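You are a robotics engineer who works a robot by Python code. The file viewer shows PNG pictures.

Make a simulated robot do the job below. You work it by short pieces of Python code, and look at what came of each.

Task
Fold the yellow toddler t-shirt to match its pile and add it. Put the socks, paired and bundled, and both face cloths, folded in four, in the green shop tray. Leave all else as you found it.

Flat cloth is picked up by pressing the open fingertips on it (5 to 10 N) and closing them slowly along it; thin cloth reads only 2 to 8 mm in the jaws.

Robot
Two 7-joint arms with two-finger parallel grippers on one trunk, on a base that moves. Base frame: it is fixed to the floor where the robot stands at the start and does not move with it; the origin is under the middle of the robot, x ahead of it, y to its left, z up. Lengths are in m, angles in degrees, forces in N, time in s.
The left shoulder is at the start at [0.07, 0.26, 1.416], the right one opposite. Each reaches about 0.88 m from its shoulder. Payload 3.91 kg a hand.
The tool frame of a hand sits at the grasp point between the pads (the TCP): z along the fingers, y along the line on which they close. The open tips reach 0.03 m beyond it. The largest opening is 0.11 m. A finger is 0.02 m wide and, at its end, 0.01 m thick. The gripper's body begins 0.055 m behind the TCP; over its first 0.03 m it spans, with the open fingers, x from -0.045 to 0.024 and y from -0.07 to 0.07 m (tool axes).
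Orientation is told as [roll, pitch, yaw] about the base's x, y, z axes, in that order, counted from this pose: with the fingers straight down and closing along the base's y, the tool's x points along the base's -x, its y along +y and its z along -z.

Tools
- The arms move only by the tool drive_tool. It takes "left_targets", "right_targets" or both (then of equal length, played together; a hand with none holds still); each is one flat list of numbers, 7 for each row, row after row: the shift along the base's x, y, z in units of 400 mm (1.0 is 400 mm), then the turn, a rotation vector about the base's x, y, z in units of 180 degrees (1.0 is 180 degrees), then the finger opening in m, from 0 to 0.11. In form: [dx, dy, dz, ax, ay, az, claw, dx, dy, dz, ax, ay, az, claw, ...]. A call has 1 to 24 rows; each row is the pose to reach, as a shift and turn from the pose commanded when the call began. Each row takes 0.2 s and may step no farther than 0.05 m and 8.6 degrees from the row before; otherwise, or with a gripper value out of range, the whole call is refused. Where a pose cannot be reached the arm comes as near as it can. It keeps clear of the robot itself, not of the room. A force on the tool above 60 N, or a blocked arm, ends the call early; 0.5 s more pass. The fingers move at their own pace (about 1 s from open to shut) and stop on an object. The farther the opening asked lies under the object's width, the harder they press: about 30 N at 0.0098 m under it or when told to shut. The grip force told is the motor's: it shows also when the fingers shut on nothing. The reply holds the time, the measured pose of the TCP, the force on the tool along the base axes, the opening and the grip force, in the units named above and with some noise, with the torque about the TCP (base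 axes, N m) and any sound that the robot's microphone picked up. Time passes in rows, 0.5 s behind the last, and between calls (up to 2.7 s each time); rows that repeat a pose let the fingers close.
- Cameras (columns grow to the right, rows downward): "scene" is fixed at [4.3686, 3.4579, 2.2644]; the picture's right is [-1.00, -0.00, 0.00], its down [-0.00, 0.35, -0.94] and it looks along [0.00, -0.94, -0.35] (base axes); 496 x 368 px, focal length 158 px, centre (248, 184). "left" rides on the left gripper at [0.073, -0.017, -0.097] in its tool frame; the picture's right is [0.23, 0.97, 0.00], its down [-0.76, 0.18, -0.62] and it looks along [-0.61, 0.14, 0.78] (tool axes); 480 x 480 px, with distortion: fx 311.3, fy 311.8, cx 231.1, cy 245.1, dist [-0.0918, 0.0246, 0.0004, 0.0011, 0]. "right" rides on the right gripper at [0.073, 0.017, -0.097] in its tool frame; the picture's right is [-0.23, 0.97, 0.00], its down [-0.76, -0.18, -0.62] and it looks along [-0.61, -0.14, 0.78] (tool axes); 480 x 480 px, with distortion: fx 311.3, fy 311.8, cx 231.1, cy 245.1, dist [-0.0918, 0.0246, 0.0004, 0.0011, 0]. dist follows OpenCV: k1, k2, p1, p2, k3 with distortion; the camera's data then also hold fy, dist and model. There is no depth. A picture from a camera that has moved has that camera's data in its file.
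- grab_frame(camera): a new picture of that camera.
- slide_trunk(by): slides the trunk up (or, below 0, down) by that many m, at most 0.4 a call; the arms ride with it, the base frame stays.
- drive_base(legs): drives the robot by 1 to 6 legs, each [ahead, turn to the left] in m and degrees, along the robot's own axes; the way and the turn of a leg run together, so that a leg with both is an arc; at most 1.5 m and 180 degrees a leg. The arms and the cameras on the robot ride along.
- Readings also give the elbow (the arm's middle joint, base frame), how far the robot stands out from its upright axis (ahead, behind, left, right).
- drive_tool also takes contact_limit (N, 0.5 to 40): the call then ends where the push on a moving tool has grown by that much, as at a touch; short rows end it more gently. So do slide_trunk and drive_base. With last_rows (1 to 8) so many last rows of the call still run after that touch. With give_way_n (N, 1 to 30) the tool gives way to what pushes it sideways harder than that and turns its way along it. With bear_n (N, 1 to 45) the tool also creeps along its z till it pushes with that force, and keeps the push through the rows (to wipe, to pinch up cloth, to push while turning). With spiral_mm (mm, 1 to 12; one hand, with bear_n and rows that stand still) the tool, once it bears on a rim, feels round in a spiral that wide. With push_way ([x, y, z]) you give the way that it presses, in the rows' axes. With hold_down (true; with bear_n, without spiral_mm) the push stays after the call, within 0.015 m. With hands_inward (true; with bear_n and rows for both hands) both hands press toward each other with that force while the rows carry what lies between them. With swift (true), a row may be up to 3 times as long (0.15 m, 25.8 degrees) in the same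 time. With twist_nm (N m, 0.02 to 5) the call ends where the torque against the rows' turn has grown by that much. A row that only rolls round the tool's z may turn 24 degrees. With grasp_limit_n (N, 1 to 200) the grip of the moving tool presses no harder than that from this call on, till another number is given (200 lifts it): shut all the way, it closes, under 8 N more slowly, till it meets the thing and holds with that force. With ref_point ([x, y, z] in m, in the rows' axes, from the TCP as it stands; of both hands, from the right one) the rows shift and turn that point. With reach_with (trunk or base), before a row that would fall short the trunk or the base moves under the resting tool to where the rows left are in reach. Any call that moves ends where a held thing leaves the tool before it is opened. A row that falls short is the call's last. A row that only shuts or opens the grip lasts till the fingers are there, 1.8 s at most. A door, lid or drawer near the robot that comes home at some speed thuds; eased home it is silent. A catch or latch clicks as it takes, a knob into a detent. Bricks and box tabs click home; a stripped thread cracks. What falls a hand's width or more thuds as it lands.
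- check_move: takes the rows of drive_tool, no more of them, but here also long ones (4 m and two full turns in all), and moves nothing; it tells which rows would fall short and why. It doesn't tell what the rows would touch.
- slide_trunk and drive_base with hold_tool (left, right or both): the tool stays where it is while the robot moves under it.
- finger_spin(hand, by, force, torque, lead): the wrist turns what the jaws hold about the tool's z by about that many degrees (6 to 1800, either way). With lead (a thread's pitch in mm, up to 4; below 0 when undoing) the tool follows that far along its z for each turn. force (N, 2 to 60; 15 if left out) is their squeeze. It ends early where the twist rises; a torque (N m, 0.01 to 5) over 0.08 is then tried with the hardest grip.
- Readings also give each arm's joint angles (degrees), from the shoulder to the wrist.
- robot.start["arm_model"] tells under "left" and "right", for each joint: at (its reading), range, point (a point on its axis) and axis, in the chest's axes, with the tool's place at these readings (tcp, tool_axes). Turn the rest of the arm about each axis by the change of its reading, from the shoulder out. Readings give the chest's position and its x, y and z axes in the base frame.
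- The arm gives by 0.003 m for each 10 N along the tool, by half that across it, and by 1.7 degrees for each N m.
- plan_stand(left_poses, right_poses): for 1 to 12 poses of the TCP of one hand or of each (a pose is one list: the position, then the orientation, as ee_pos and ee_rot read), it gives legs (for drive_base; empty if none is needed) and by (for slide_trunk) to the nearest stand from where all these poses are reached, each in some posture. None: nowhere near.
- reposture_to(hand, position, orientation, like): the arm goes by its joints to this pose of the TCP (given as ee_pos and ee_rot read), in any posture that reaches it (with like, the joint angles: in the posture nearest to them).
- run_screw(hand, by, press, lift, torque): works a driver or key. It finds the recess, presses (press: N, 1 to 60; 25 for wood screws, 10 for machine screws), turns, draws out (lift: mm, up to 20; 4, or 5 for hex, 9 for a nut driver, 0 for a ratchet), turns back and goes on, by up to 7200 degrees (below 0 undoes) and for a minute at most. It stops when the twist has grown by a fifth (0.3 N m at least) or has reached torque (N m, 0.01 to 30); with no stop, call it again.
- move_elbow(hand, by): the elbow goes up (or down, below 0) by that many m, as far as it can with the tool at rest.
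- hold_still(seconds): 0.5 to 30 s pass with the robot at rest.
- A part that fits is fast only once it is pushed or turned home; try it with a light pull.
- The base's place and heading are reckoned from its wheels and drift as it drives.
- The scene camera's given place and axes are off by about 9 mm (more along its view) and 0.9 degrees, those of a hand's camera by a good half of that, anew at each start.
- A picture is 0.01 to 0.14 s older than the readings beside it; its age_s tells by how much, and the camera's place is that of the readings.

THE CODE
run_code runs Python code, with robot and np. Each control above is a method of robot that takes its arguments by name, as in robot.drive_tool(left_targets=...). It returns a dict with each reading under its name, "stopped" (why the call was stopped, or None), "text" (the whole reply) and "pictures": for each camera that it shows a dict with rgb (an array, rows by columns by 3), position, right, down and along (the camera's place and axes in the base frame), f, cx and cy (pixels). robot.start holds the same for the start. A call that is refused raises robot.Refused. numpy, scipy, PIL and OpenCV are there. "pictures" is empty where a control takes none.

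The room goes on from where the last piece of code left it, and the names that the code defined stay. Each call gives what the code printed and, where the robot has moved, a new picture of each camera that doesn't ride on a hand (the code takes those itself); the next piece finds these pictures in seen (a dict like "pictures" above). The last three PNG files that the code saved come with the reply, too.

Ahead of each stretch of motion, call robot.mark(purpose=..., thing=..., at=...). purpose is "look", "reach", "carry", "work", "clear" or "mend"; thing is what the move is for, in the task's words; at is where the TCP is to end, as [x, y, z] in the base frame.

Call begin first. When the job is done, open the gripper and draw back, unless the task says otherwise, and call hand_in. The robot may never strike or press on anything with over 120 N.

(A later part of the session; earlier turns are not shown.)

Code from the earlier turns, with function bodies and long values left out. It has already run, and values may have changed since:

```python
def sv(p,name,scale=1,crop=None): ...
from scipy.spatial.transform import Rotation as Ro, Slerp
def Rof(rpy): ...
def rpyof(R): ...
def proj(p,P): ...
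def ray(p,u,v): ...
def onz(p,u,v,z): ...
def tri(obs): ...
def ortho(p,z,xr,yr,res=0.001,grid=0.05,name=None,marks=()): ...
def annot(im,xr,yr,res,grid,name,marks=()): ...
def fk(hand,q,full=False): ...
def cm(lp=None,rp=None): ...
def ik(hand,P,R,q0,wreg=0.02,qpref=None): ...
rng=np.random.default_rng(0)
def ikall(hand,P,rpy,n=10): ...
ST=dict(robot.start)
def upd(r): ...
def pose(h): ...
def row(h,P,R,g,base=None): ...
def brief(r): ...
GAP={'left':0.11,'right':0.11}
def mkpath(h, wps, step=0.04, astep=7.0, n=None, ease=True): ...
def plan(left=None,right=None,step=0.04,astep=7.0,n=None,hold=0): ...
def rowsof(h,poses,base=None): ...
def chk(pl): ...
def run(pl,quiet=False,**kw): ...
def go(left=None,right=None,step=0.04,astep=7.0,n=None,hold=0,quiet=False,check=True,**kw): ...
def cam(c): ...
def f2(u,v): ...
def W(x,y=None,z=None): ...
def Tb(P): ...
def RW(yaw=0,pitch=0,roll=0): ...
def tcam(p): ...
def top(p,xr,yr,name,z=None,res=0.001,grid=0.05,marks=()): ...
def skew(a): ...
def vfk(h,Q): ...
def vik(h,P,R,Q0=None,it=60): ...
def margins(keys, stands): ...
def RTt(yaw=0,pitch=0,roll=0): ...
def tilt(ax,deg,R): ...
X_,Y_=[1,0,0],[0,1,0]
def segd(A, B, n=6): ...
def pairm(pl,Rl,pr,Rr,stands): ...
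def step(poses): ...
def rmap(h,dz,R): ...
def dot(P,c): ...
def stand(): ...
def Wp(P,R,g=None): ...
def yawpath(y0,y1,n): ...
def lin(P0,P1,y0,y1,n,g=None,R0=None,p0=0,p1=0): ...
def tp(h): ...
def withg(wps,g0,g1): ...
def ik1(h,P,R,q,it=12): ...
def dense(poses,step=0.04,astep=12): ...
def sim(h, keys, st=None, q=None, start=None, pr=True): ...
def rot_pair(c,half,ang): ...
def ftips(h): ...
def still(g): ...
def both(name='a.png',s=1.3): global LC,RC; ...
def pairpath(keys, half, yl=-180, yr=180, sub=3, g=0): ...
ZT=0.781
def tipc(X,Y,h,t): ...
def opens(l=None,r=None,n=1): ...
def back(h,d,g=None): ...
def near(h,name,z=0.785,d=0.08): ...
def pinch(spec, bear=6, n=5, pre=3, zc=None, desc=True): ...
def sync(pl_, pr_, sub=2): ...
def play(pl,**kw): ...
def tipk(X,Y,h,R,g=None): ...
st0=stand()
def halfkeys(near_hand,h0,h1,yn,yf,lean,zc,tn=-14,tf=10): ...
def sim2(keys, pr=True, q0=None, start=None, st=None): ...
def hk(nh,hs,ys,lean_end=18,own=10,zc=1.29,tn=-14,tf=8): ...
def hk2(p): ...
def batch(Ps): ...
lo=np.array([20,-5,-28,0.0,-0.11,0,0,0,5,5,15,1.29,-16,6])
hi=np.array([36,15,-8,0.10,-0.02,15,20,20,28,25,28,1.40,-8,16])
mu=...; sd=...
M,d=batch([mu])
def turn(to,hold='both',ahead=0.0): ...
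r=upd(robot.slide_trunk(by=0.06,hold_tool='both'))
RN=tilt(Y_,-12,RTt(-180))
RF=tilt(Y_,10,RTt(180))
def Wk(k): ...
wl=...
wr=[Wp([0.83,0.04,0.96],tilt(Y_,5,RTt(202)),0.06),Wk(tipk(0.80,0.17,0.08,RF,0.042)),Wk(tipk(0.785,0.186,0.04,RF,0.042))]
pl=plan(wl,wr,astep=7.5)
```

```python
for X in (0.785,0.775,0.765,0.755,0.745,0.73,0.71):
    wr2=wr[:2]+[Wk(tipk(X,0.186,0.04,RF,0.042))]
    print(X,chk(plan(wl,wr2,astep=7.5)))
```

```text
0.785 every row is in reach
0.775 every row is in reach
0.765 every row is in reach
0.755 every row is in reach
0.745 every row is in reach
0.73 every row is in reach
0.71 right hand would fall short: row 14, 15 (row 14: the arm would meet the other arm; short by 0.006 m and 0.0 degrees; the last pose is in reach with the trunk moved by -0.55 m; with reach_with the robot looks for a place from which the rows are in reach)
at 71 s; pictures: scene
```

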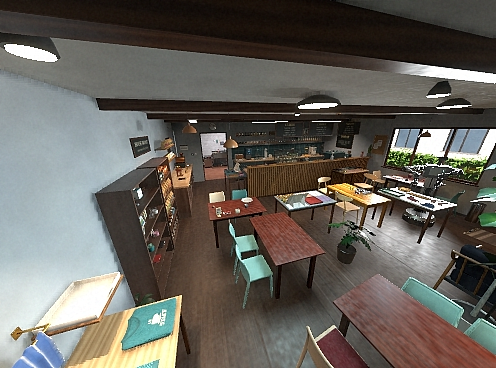

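```python
r=run(pl)
both(s=1.8)
def near(h,name,z=0.787,d=0.08):
    P,R=tp(h); P=P+0.03*R[:,2]; top(LC if h=='left' else RC,(P[0]-d,P[0]+d),(P[1]-d,P[1]+d),name,res=d/300,grid=0.02,z=z,marks=ftips(h))
near('left','l.png');near('right','r.png')
```

```text
t=74.7 stop=None
 left p=[0.5778, 0.3712, 0.8503] r=[0.2, 11.8, -164.1] F=[0.1, -0.3, 0.0] gap=0.0353 gf=0.1 q=[78, 0, -126, 92, -47, -24, -34]
 right p=[0.7081, 0.3961, 0.8504] r=[0.0, -9.9, -164.1] F=[0.0, 0.0, 0.1] gap=0.0437 gf=0.0 q=[73, -1, -114, 49, -62, 11, -2] 
 left joints allow a turn about the tool's z of: [150.0, -230.0] | right joints allow a turn about the tool's z of: [210.0, -190.0]
at 75 s; pictures: scene, a.png, l.png, r.png
```

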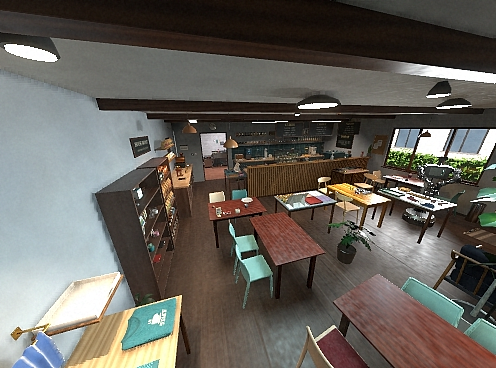

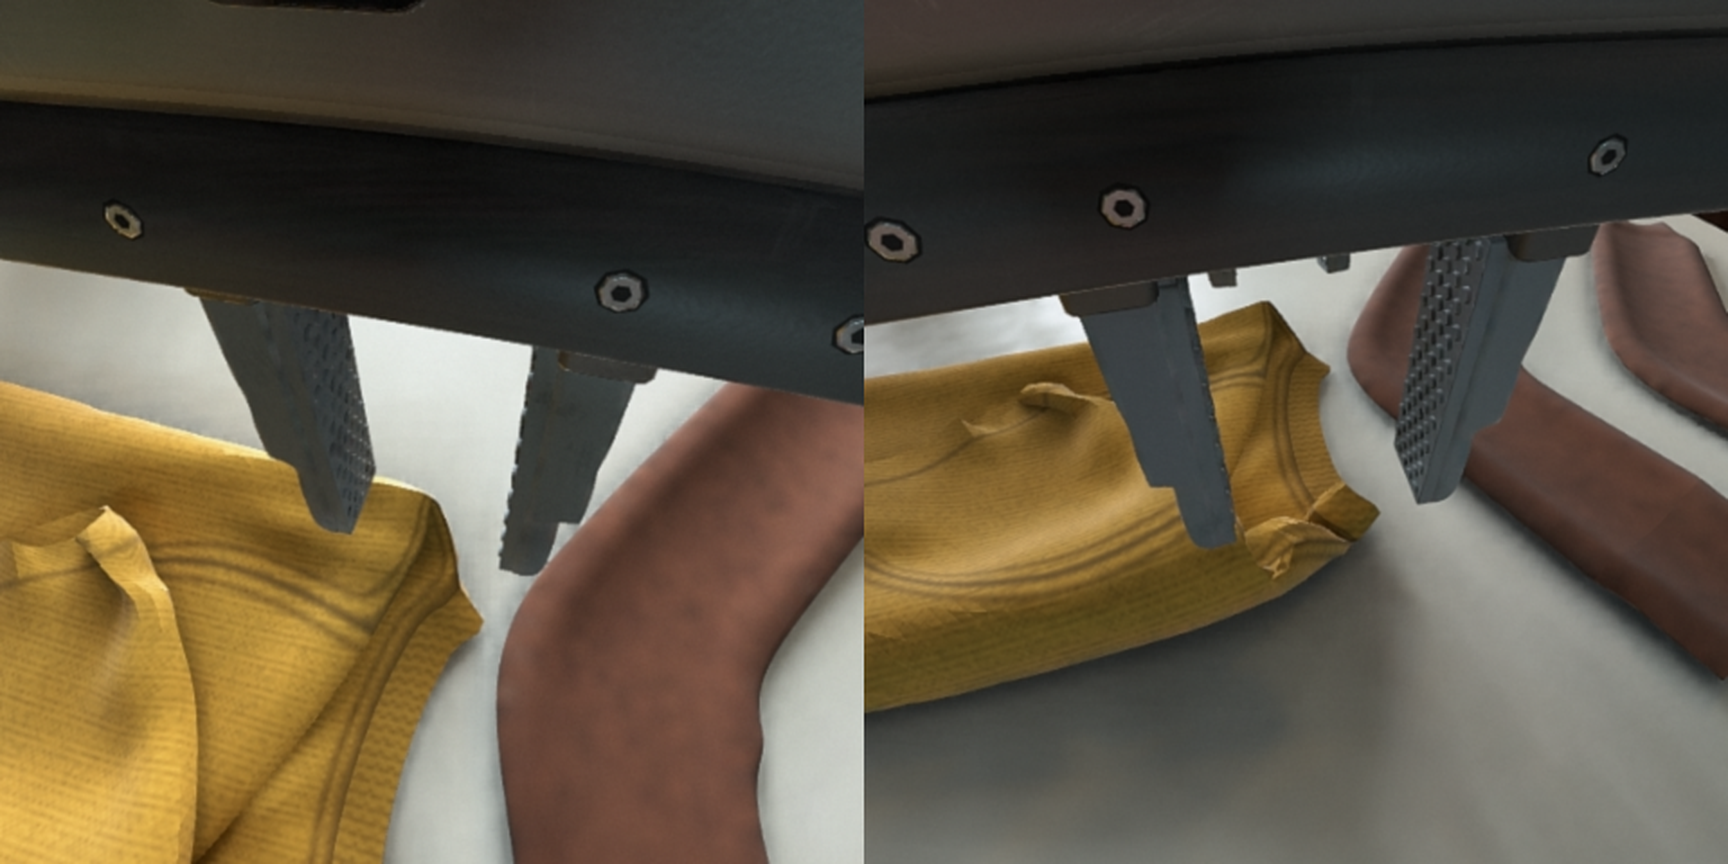

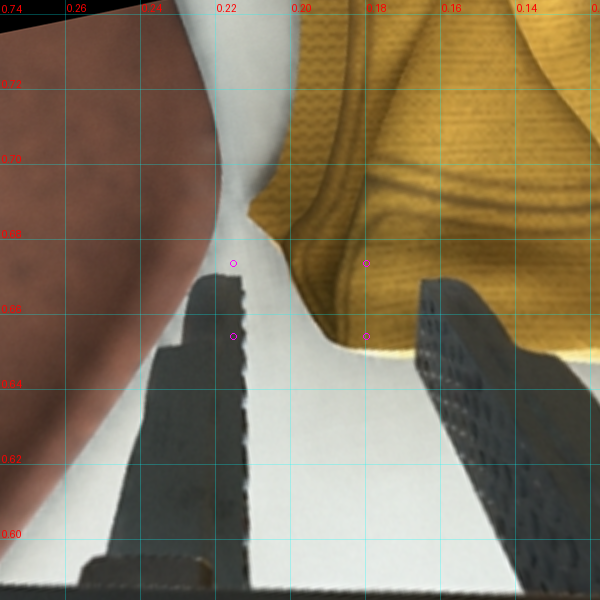

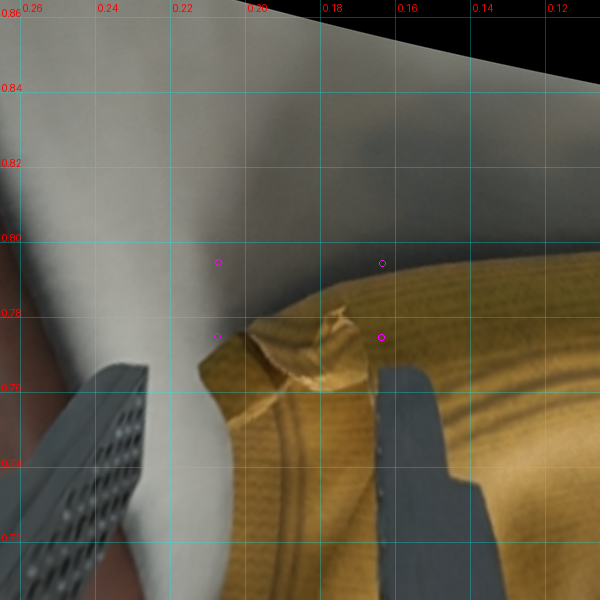

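```python
def pinch(spec,bear=6,n=5,pre=4,h0=0.002,gend=0.006):
    w={}
    for h,v in spec.items():
        R=v[1]; lowc=0.01*abs(R[2,0])
        w[h]=[Wk(tipk(v[0][0],v[0][1],0.025+lowc,R)),Wk(tipk(v[0][0],v[0][1],h0+lowc,R))]
    go(w.get('left'),w.get('right'),step=0.016,quiet=True)
    kw={}
    for h,v in spec.items():
        g0=GAP[h]; rows=still(g0)*pre; d=np.zeros(3) if v[2] is None else W(np.r_[v[2],0.])
        for i in range(1,n+1):
            g=g0+(gend-g0)*i/n; rows+=list(d*(g0-g)/2/0.4)+[0,0,0,g]
        rows+=(list(d*(g0-gend+0.001)/2/0.4)+[0,0,0,0])*2
        kw[h+'_targets']=[float(x) for x in rows]; GAP[h]=0
    r=upd(robot.drive_tool(bear_n=bear,**kw)); brief(r); return r
def tips(h):
    P,R=tp(h); return np.round(P+0.03*R[:,2]-[0,0,ZT],4)
pinch({'left':([0.666,0.1885],RN,[0,-1]),'right':([0.779,0.192],RF,[0,-1])},bear=7)
both(s=1.8); print(tips('left'),tips('right'))
```

```text
t=79.0 stop=None
 left p=[0.5868, 0.3488, 0.8146] r=[-0.3, 12.3, -163.9] F=[0.0, 1.2, 7.5] gap=0.0037 gf=25.7 q=[71, -2, -124, 85, -48, -27, -38]
 right p=[0.705, 0.3846, 0.8163] r=[-0.2, -9.8, -163.9] F=[-0.6, 1.5, 6.8] gap=0.0026 gf=23.6 q=[69, -1, -115, 46, -58, 11, -4] 
 left joints allow a turn about the tool's z of: [150.0, -360.0] | right joints allow a turn about the tool's z of: [280.0, -190.0]
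[0.6666 0.1737 0.0043] [0.7786 0.1755 0.0057]
at 79 s; pictures: scene, a.png
```

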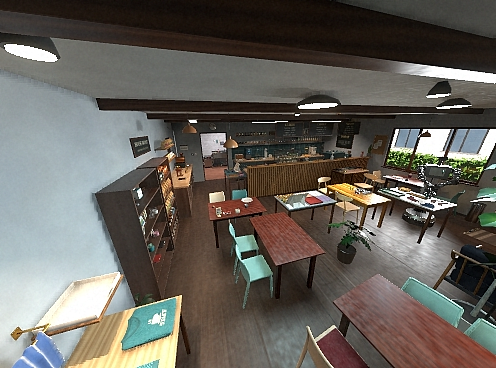

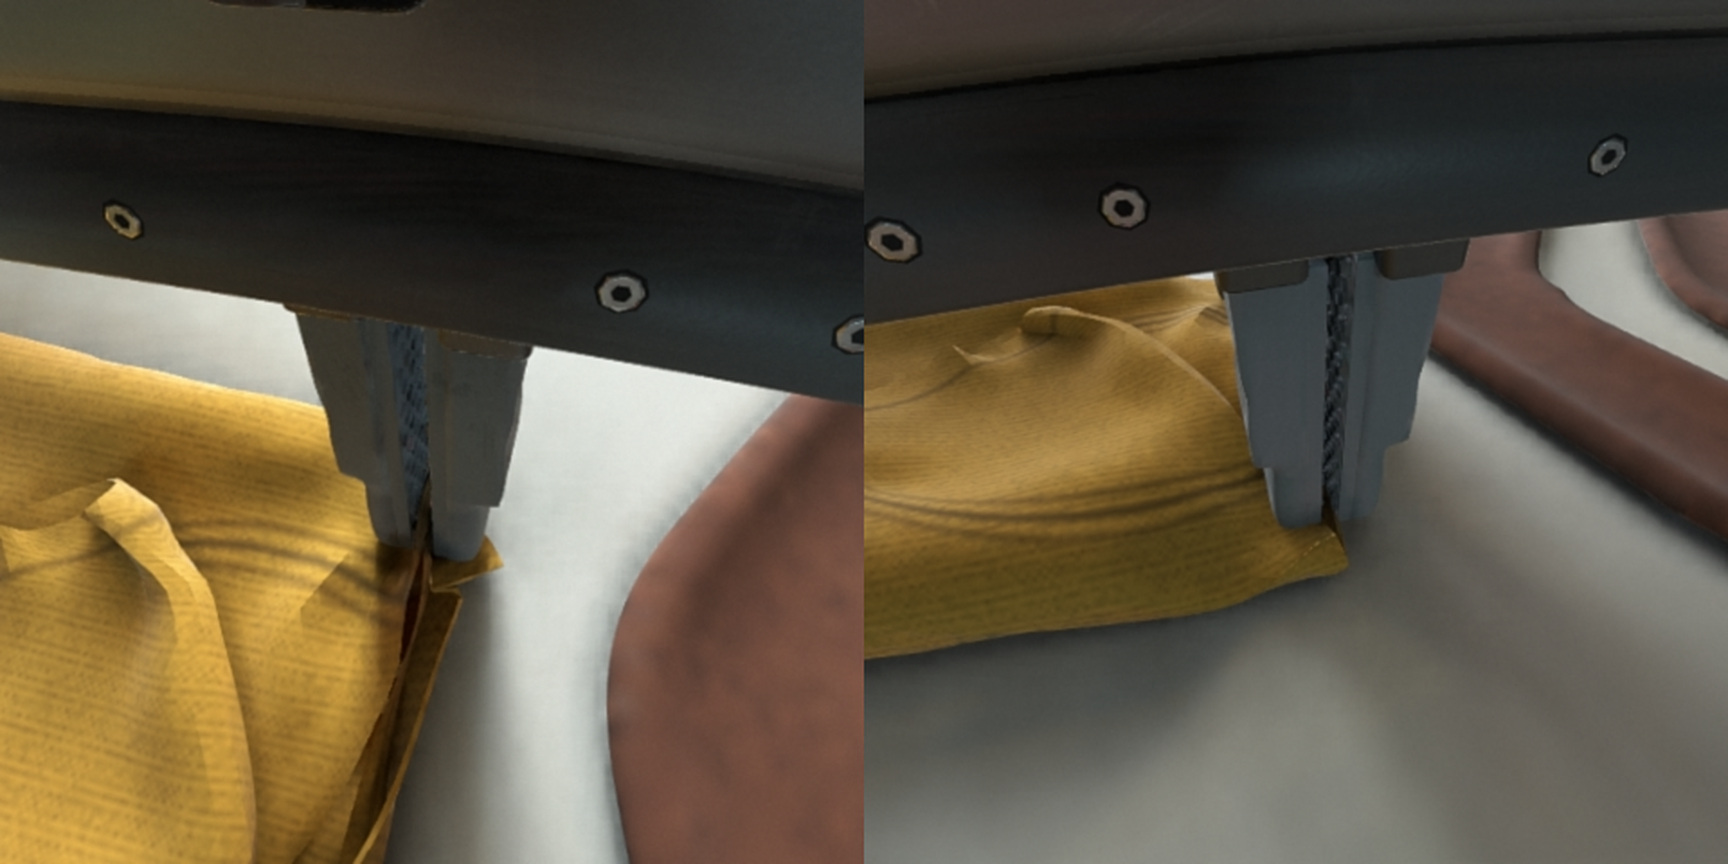

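```python
robot.mark(purpose='work',thing='yellow toddler t-shirt: fold in half',at=[float(v) for v in W(0.66,-0.155,0.84)])
def halfseg(pts,sub=2):
    kl=[tipk(X,Y,h,tilt(X_,a,RN)) for X,Y,h,a,b in pts]; kr=[tipk(X+0.113,Y+0.002,h,tilt(X_,b,RF)) for X,Y,h,a,b in pts]
    return play(sync(kl,kr,sub))
halfseg([(0.6665,0.166,0.025,-1,1),(0.666,0.142,0.062,-4,5),(0.665,0.105,0.10,-9,11),(0.664,0.066,0.128,-12,16)])
both(s=1.8)
```

```text
t=81.6 stop=None
 left p=[0.6127, 0.2491, 0.9352] r=[12.2, 11.7, -161.5] F=[0.6, -0.2, 0.0] gap=0.0036 gf=25.2 q=[78, -5, -111, 101, -57, -22, -22]
 right p=[0.7365, 0.2712, 0.9351] r=[-16.0, -9.9, -161.2] F=[0.0, -0.4, 0.3] gap=0.0025 gf=23.8 q=[76, 35, -103, 103, -55, -8, 5] 
 left joints allow a turn about the tool's z of: [170.0, -200.0] | right joints allow a turn about the tool's z of: [170.0, -190.0]
at 82 s; pictures: scene, a.png
```

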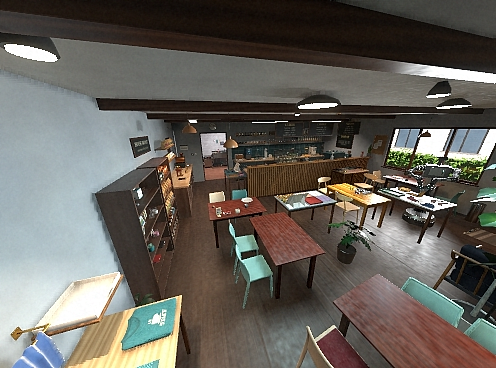

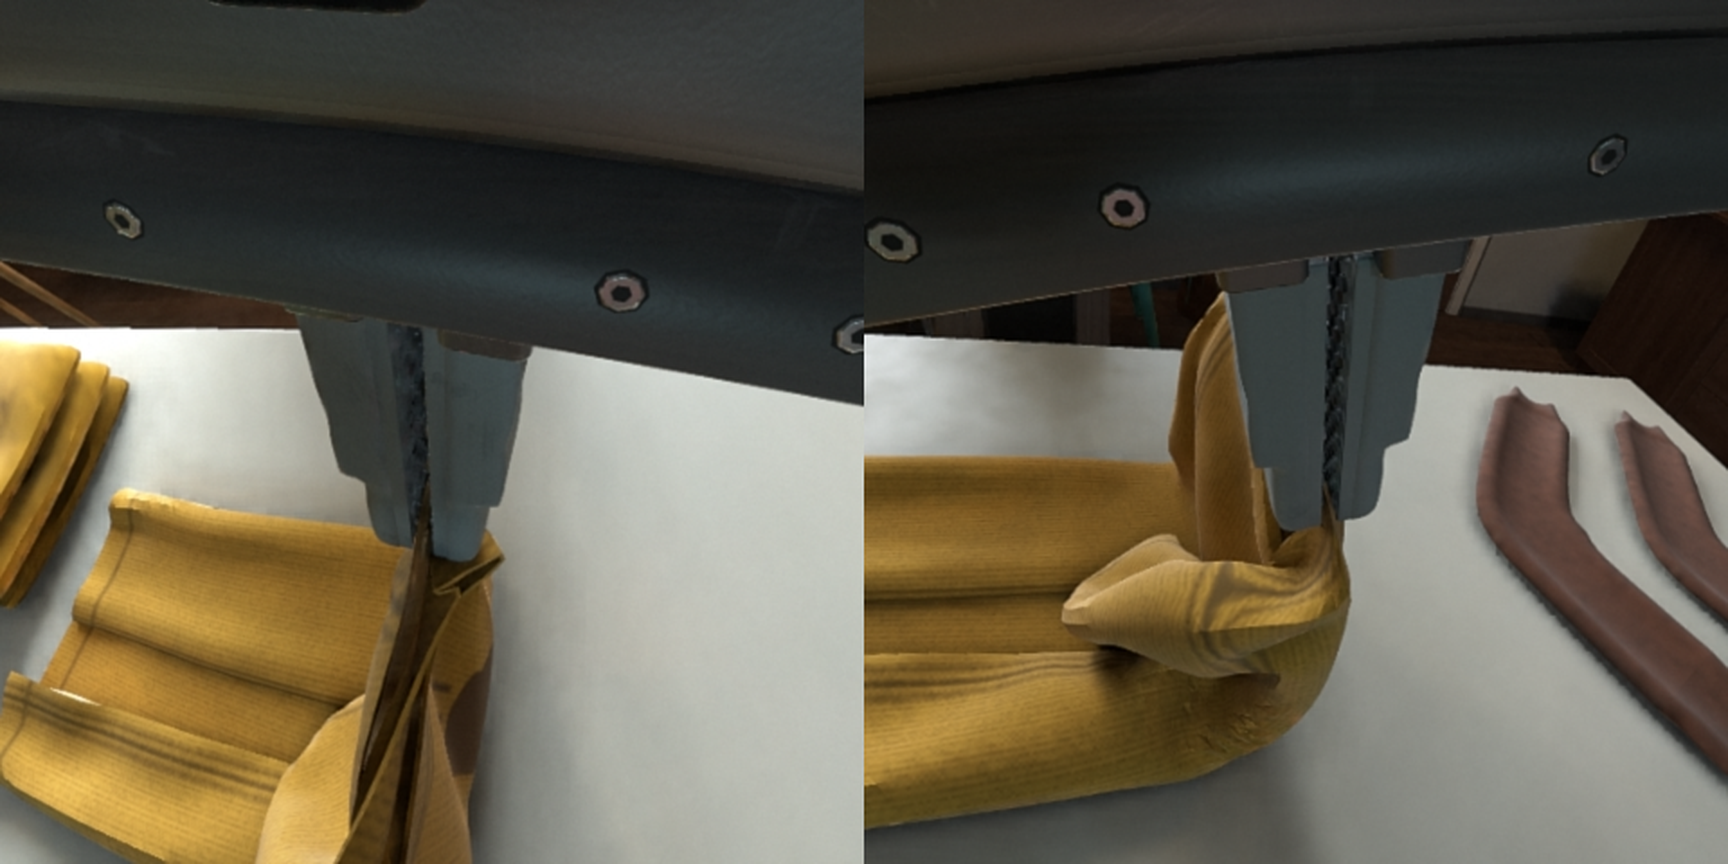

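```python
turn(9)
halfseg([(0.663,0.035,0.15,-13,18),(0.662,0.0,0.158,-14,20),(0.661,-0.04,0.138,-15,23),(0.66,-0.08,0.102,-16,26)])
both(s=1.8)
top(RC,(0.55,0.95),(-0.25,0.15),'r.png',res=0.0006,z=0.79);top(LC,(0.55,0.95),(-0.25,0.15),'l.png',res=0.0006,z=0.79)
```

```text
turn None [ 0.295 -0.063  8.8    1.35 ] [0.658 0.069 0.935] [0.783 0.058 0.934] [  79.   16. -115.  122.  -58.  -36.   -0.] [  78.    1. -106.   73.  -58.    6.  -10.]
t=88.2 stop=None
 left p=[0.6477, 0.1113, 0.9112] r=[16.5, 11.6, -160.6] F=[0.9, 0.1, 0.0] gap=0.0036 gf=24.8 q=[74, -3, -113, 107, -57, -37, 5]
 right p=[0.7727, 0.1273, 0.9098] r=[-26.2, -9.1, -159.5] F=[-0.4, -0.4, 0.1] gap=0.0025 gf=24.0 q=[72, 29, -104, 94, -48, 1, -23] 
 left joints allow a turn about the tool's z of: [190.0, -170.0] | right joints allow a turn about the tool's z of: [210.0, -160.0]
at 88 s; pictures: scene, a.png, r.png, l.png
```

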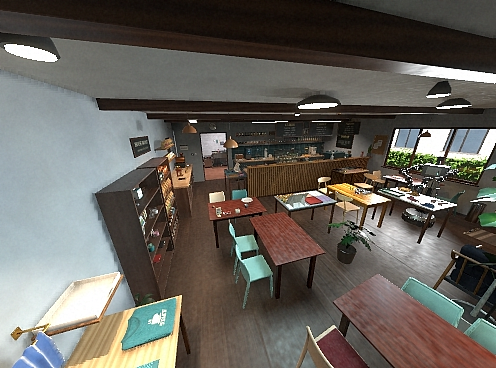

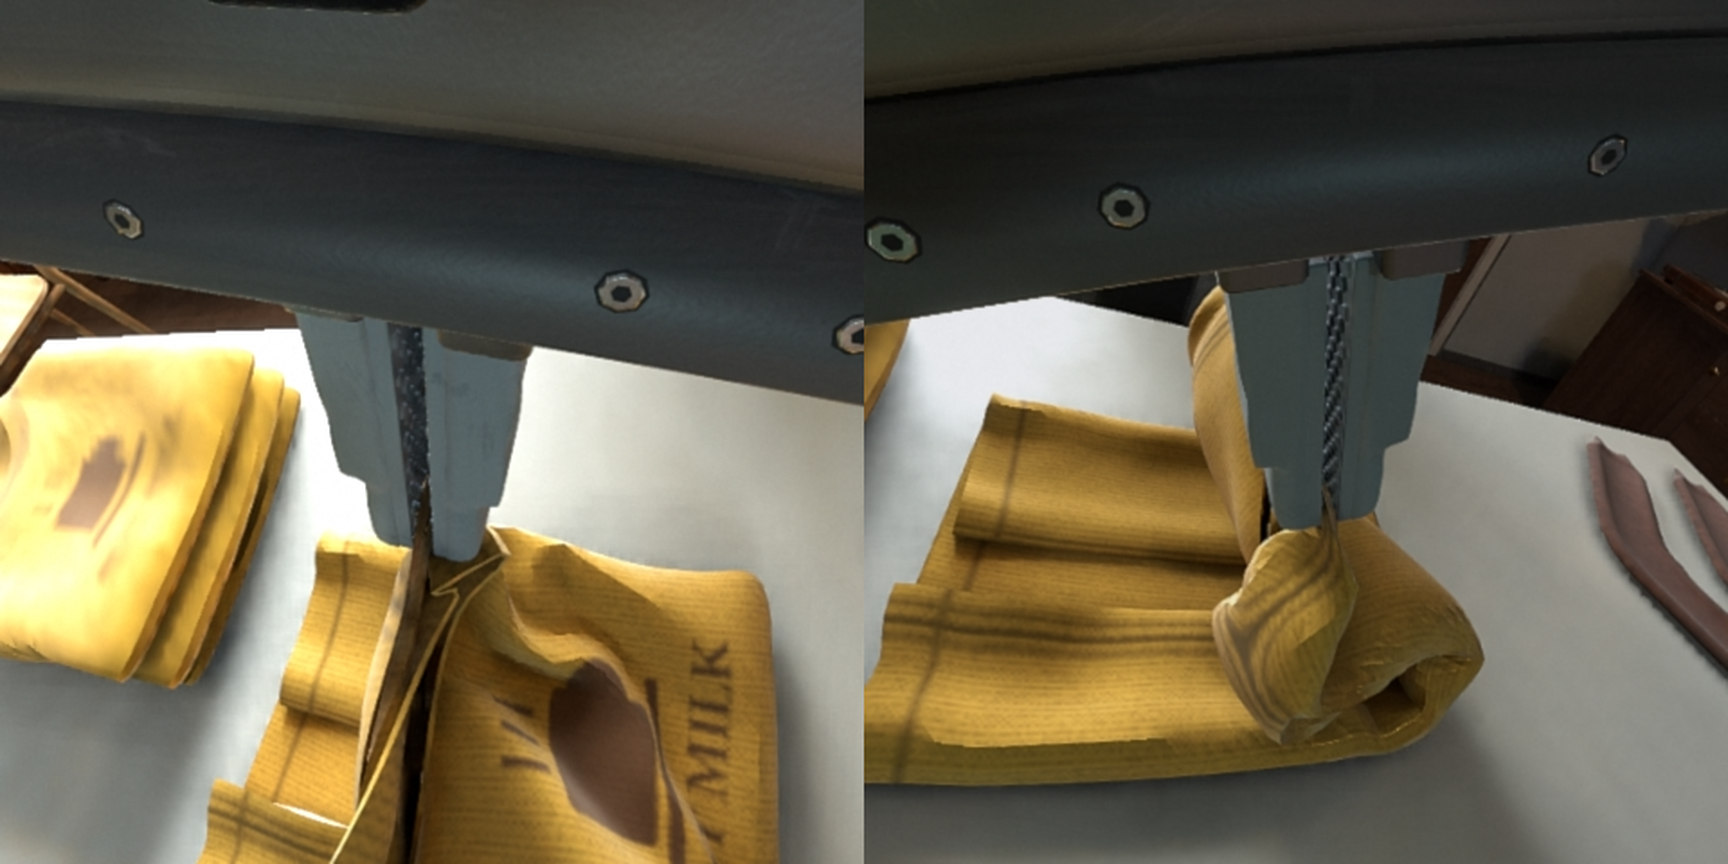

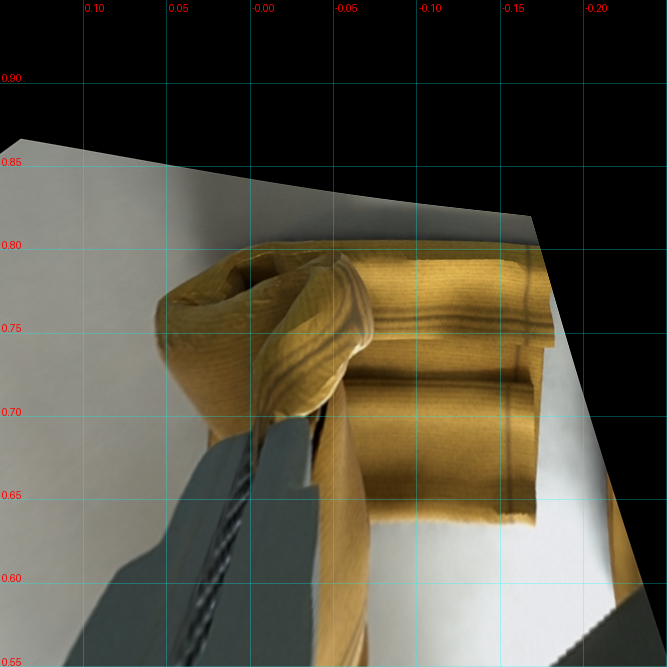

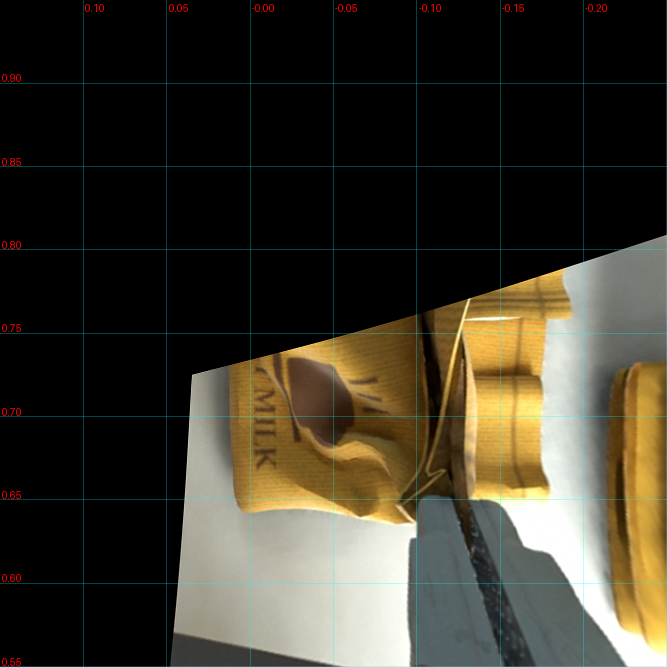

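```python
turn(-15)
halfseg([(0.659,-0.108,0.078,-8,26),(0.658,-0.133,0.054,0,27),(0.658,-0.152,0.034,8,27)])
both(s=1.8)
top(RC,(0.55,0.95),(-0.3,0.1),'r.png',res=0.0006,z=0.80);top(LC,(0.55,0.95),(-0.3,0.1),'l.png',res=0.0006,z=0.80)
```

```text
turn None [  0.3    -0.061 -15.1     1.351] [ 0.654 -0.073  0.912] [ 0.778 -0.092  0.909] [  74.   13. -118.  126.  -64.  -50.   32.] [  75.   -6. -110.   62.  -52.   18.  -36.]
t=94.6 stop=None
 left p=[0.669, 0.0299, 0.8442] r=[-8.0, 12.1, -165.6] F=[0.3, 0.5, -0.6] gap=0.0036 gf=25.6 q=[71, -15, -124, 88, -74, -24, 33]
 right p=[0.791, 0.057, 0.8416] r=[-27.0, -8.8, -159.5] F=[-0.5, -0.2, 0.0] gap=0.0025 gf=23.4 q=[69, -2, -115, 55, -47, 22, -46] 
 left joints allow a turn about the tool's z of: [210.0, -140.0] | right joints allow a turn about the tool's z of: [260.0, -150.0]
at 95 s; pictures: scene, a.png, r.png, l.png
```

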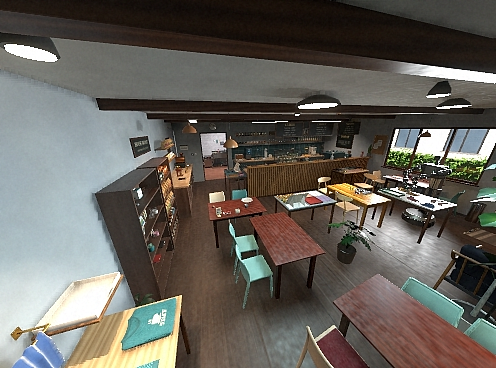

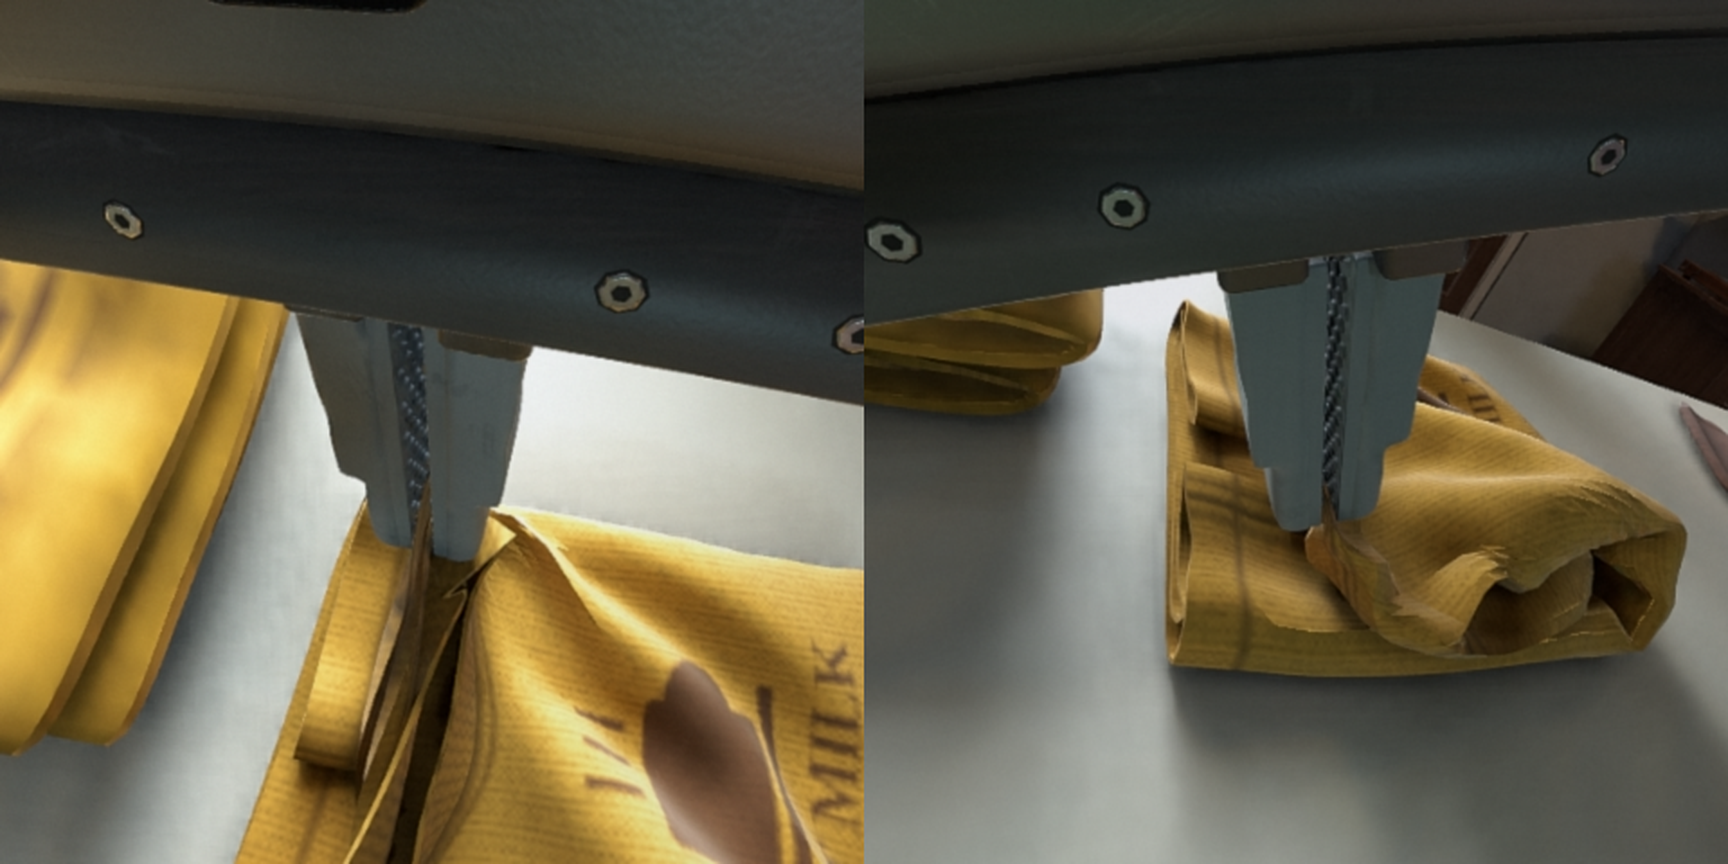

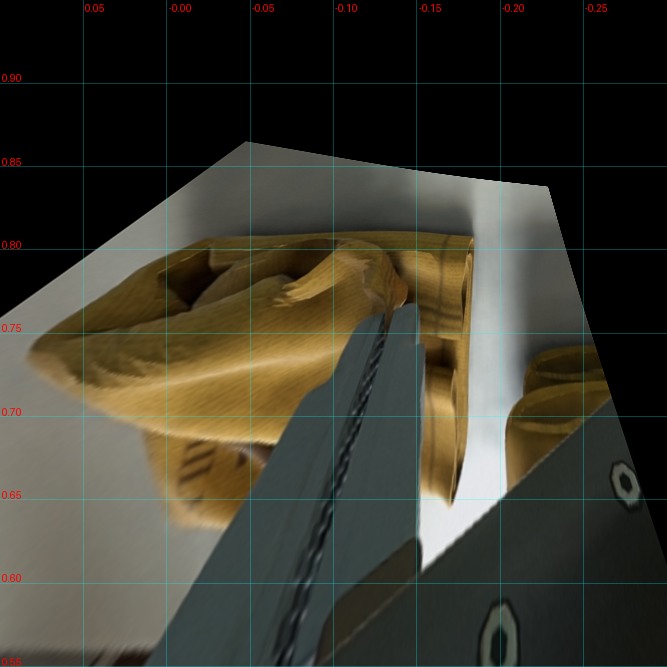

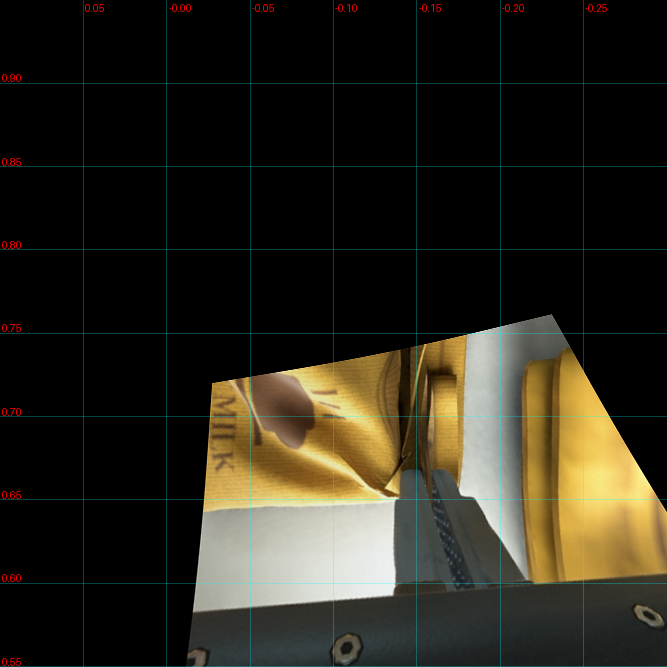

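```python
sv((255*(np.rot90(RC['rgb'],2)/255)**0.7).astype(np.uint8),'a.png',4.5,(150,150,480,400)); print(tcam(RC)['position'],tcam(LC)['position'])
```

```text
[ 0.86508475 -0.21487351  0.9088    ] [ 0.70160075 -0.15447133  0.9559    ]
at 95 s; pictures: a.png
```

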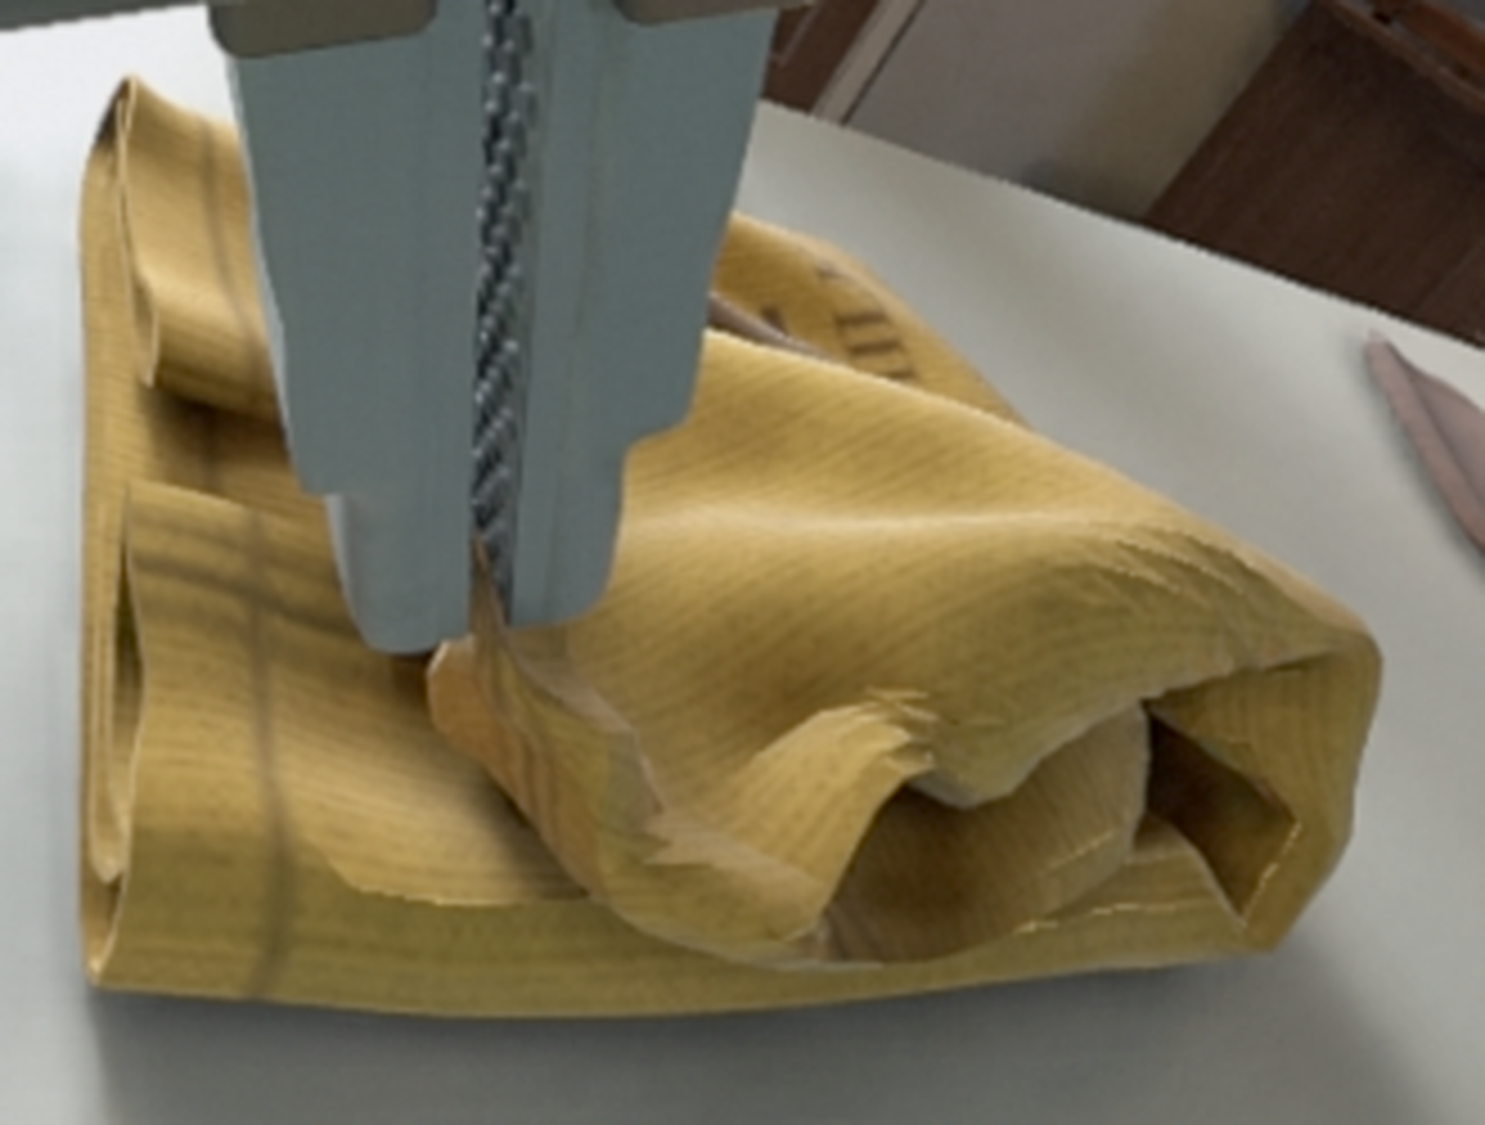

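```python
r=play(sync([tipk(0.655,-0.162,0.026,tilt(X_,14,RN))],[tipk(0.776,-0.163,0.028,tilt(X_,27,RF))],sub=3),quiet=True)
robot.mark(purpose='clear',thing='yellow toddler t-shirt',at=[float(v) for v in W(0.7,0.05,1.02)])
opens(0.016,0.016)
pL,RL=tp('left');pR,RR=tp('right')
wl=[Wp(pL+[0,-0.014,0.035],RL,0.016),Wp([0.66,-0.10,0.95],tilt(Y_,-6,RTt(-160)),0.04),Wp([0.70,0.05,1.02],RTt(-90),0.10)]
wr=[Wp(pR+[0,-0.02,0.032],RR,0.016),Wp([0.79,-0.22,0.95],tilt(X_,12,RTt(160)),0.04),Wp([0.76,-0.24,1.02],RTt(90),0.10)]
r=go(wl,wr,astep=7.5)
both(s=1.8)
top(RC,(0.55,0.9),(-0.3,0.1),'r.png',res=0.0005,z=0.80);top(LC,(0.55,0.9),(-0.3,0.1),'l.png',res=0.0005,z=0.80)
```

```text
t=105.1 stop=None
 left p=[0.6585, 0.242, 1.0196] r=[0.0, 0.1, -73.8] F=[0.0, -0.5, -0.2] gap=0.0997 gf=0.0 q=[97, 29, -120, 136, -67, -14, 118]
 right p=[0.7955, -0.0201, 1.0206] r=[-0.2, 0.1, 106.4] F=[0.0, -0.2, 0.5] gap=0.1003 gf=0.0 q=[94, 5, -110, 94, -70, 2, 73] 
 left joints allow a turn about the tool's z of: [290.0, -50.0] | right joints allow a turn about the tool's z of: [100.0, -260.0]
at 105 s; pictures: scene, a.png, r.png, l.png
```

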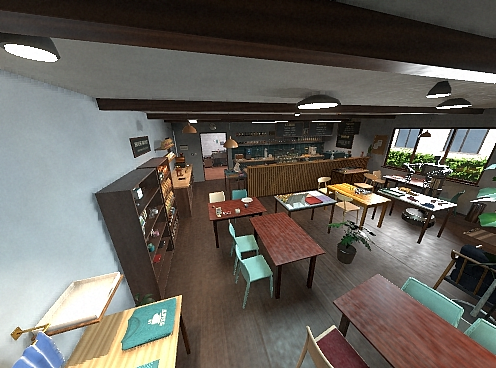

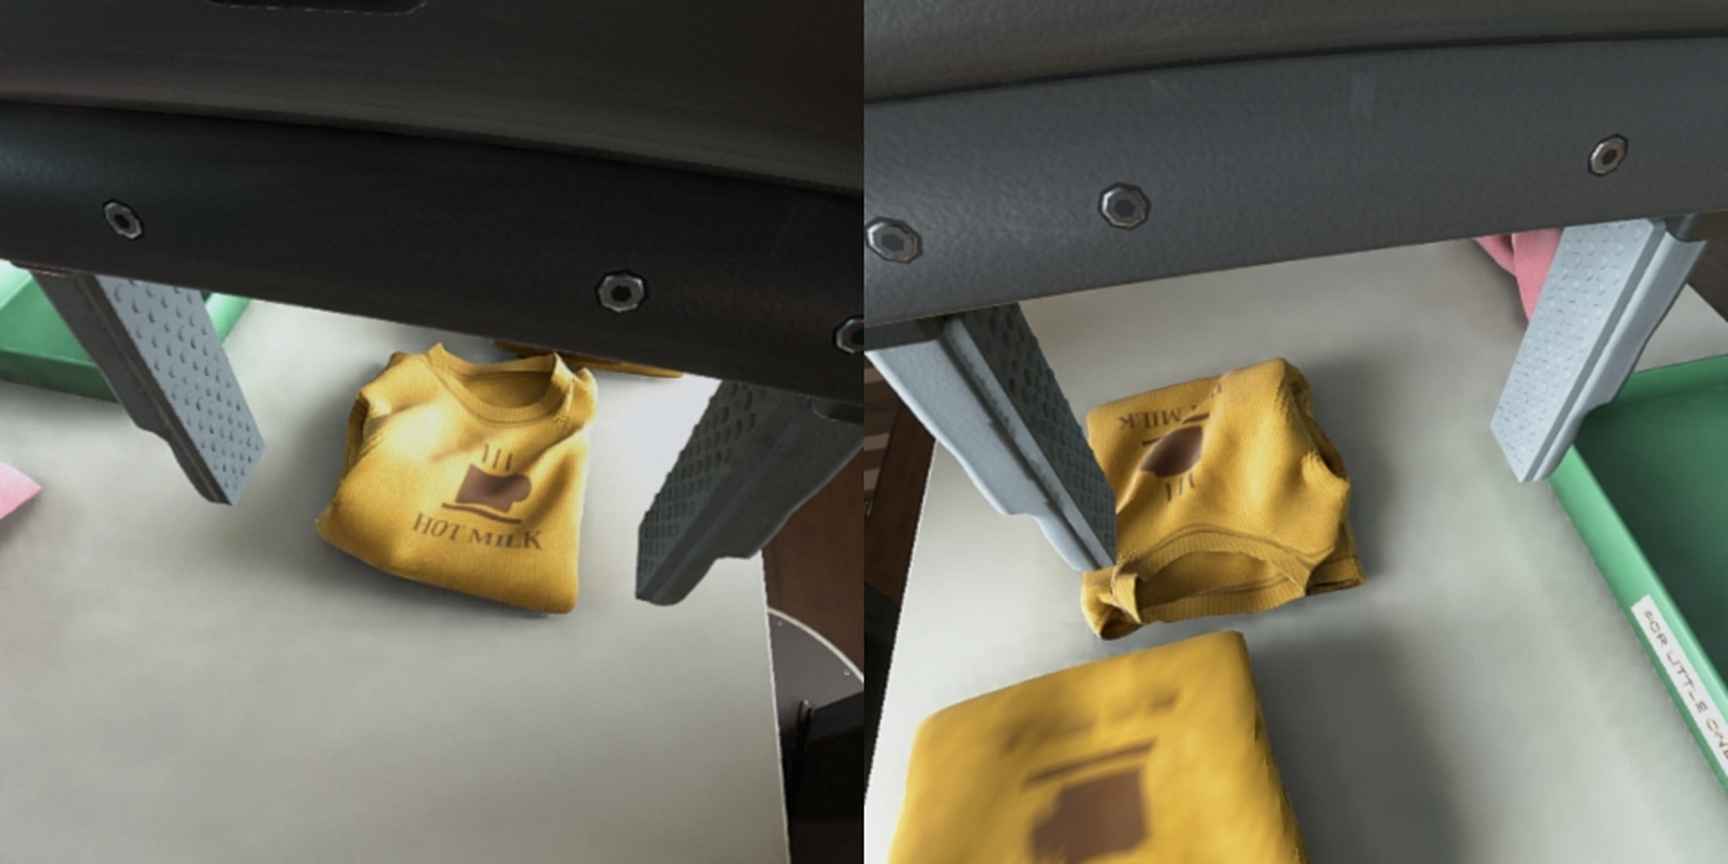

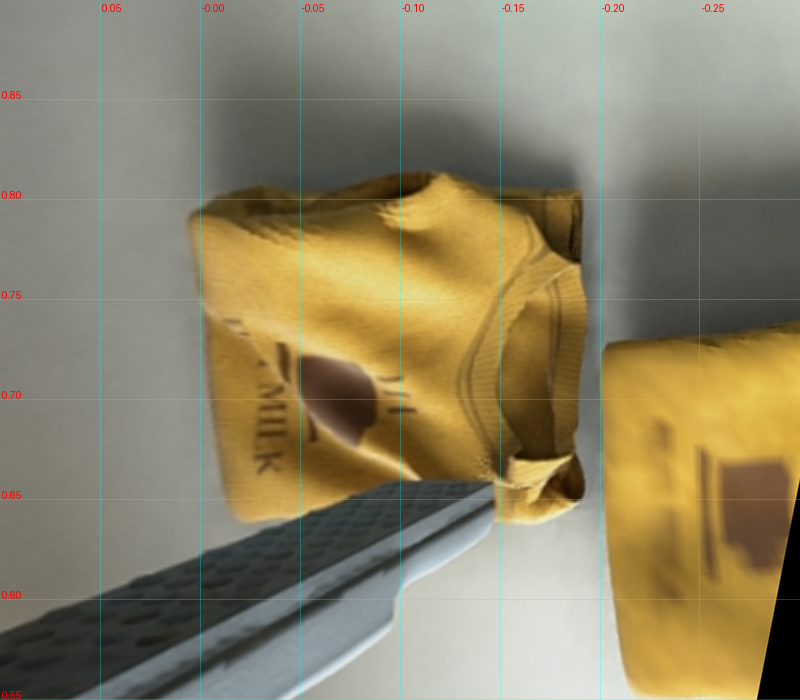

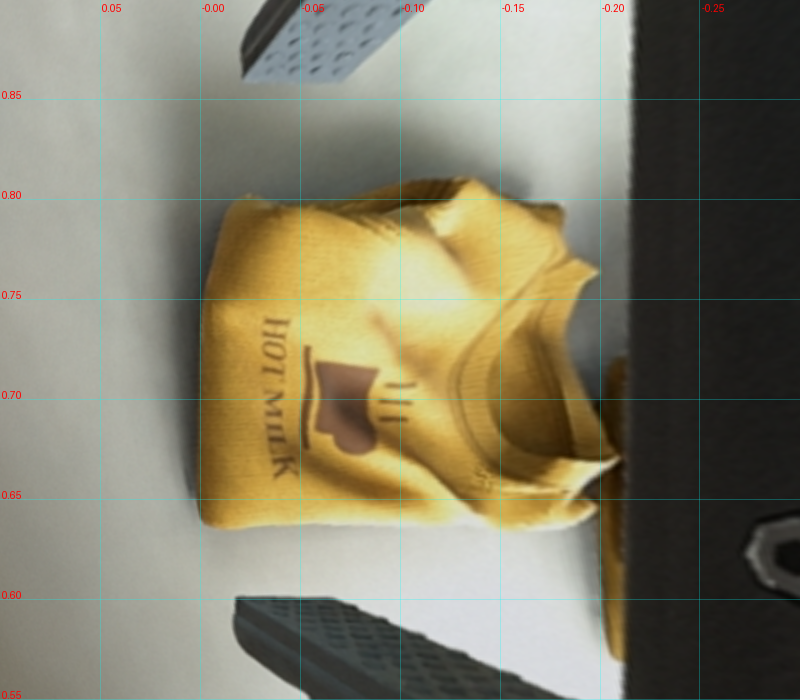

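```python
def RLs(t,o=10): return tilt(Y_,t,tilt(X_,-o,RTt(-90)))
def RRs(t,o=10): return tilt(Y_,t,tilt(X_,o,RTt(90)))
st=stand()
for hd,o in[(-15,14),(-20,12),(-23,12),(-26,12)]:
    S_=[st[0],st[1],hd,st[3]]; ks=[(*tp('left'),*tp('right'),S_)]
    for X,dY,h,t in[(0.79,0,0.06,8),(0.79,0,0.005,8),(0.70,-0.01,0.13,0),(0.64,-0.09,0.22,0),(0.585,-0.215,0.215,0),(0.70,-0.215,0.09,20)]:
        a=tipk(X,-0.035+dY,h,RLs(t,o));b=tipk(X,-0.145+dY,h,RRs(t,o)); ks.append((a[0],a[1],b[0],b[1],None))
    print(hd,o); sim2(ks)
```

```text
-15 14
8/4 18/5 0.29 | 16/4 14/2 0.19 | 32/3 9/2 0.19 | 22/4 18/2 0.19 | 13/4 18/4 0.19 | 9/2 9/4 0.19 | 13/2 19/4 0.19
-20 12
3/4 18/5 0.29 | 11/4 4/2 0.18 | 32/3 -9/2 0.18 | 18/4 8/2 0.18 | 9/4 23/4 0.18 | 11/2 13/4 0.18 | 16/2 23/3 0.18
-23 12
1/4 17/2 0.29 | 9/4 -9/2 0.20 | 33/3 -9/2 0.23 | 16/4 3/2 0.18 | 7/4 22/2 0.18 | 10/4 16/4 0.18 | 18/2 21/3 0.18
-26 12
-9/4 13/2 0.29 | 6/4 -9/2 0.21 | 33/3 -9/2 0.27 | 13/4 -9/2 0.18 | 4/4 19/2 0.18 | 8/4 19/4 0.18 | 21/2 19/3 0.18
at 105 s; pictures: none, as the robot has not moved
```

```python
robot.mark(purpose='reach',thing='folded yellow toddler t-shirt',at=[float(v) for v in W(0.79,-0.037,0.815)])
RL4,RR4=RLs(7,13),RRs(7,13)
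r=go([Wk(tipk(0.775,-0.02,0.11,RL4,0.06)),Wk(tipk(0.789,-0.037,0.07,RL4,0.054))],[Wk(tipk(0.785,-0.16,0.11,RR4,0.06)),Wk(tipk(0.793,-0.148,0.07,RR4,0.054))])
both(s=1.8); near('left','l.png',z=0.80);near('right','r.png',z=0.80)
```

```text
t=107.8 stop=None
 left p=[0.7707, 0.1884, 0.8807] r=[-7.2, -12.8, -72.5] F=[-0.3, -0.2, -0.1] gap=0.0534 gf=0.1 q=[78, 27, -118, 94, -46, -4, 80]
 right p=[0.8087, 0.071, 0.8801] r=[7.4, -12.8, 104.3] F=[-0.3, 0.2, 0.5] gap=0.0539 gf=0.1 q=[75, -8, -116, 55, -56, 14, 53] 
 left joints allow a turn about the tool's z of: [260.0, -100.0] | right joints allow a turn about the tool's z of: [150.0, -250.0]
at 108 s; pictures: scene, a.png, l.png, r.png
```

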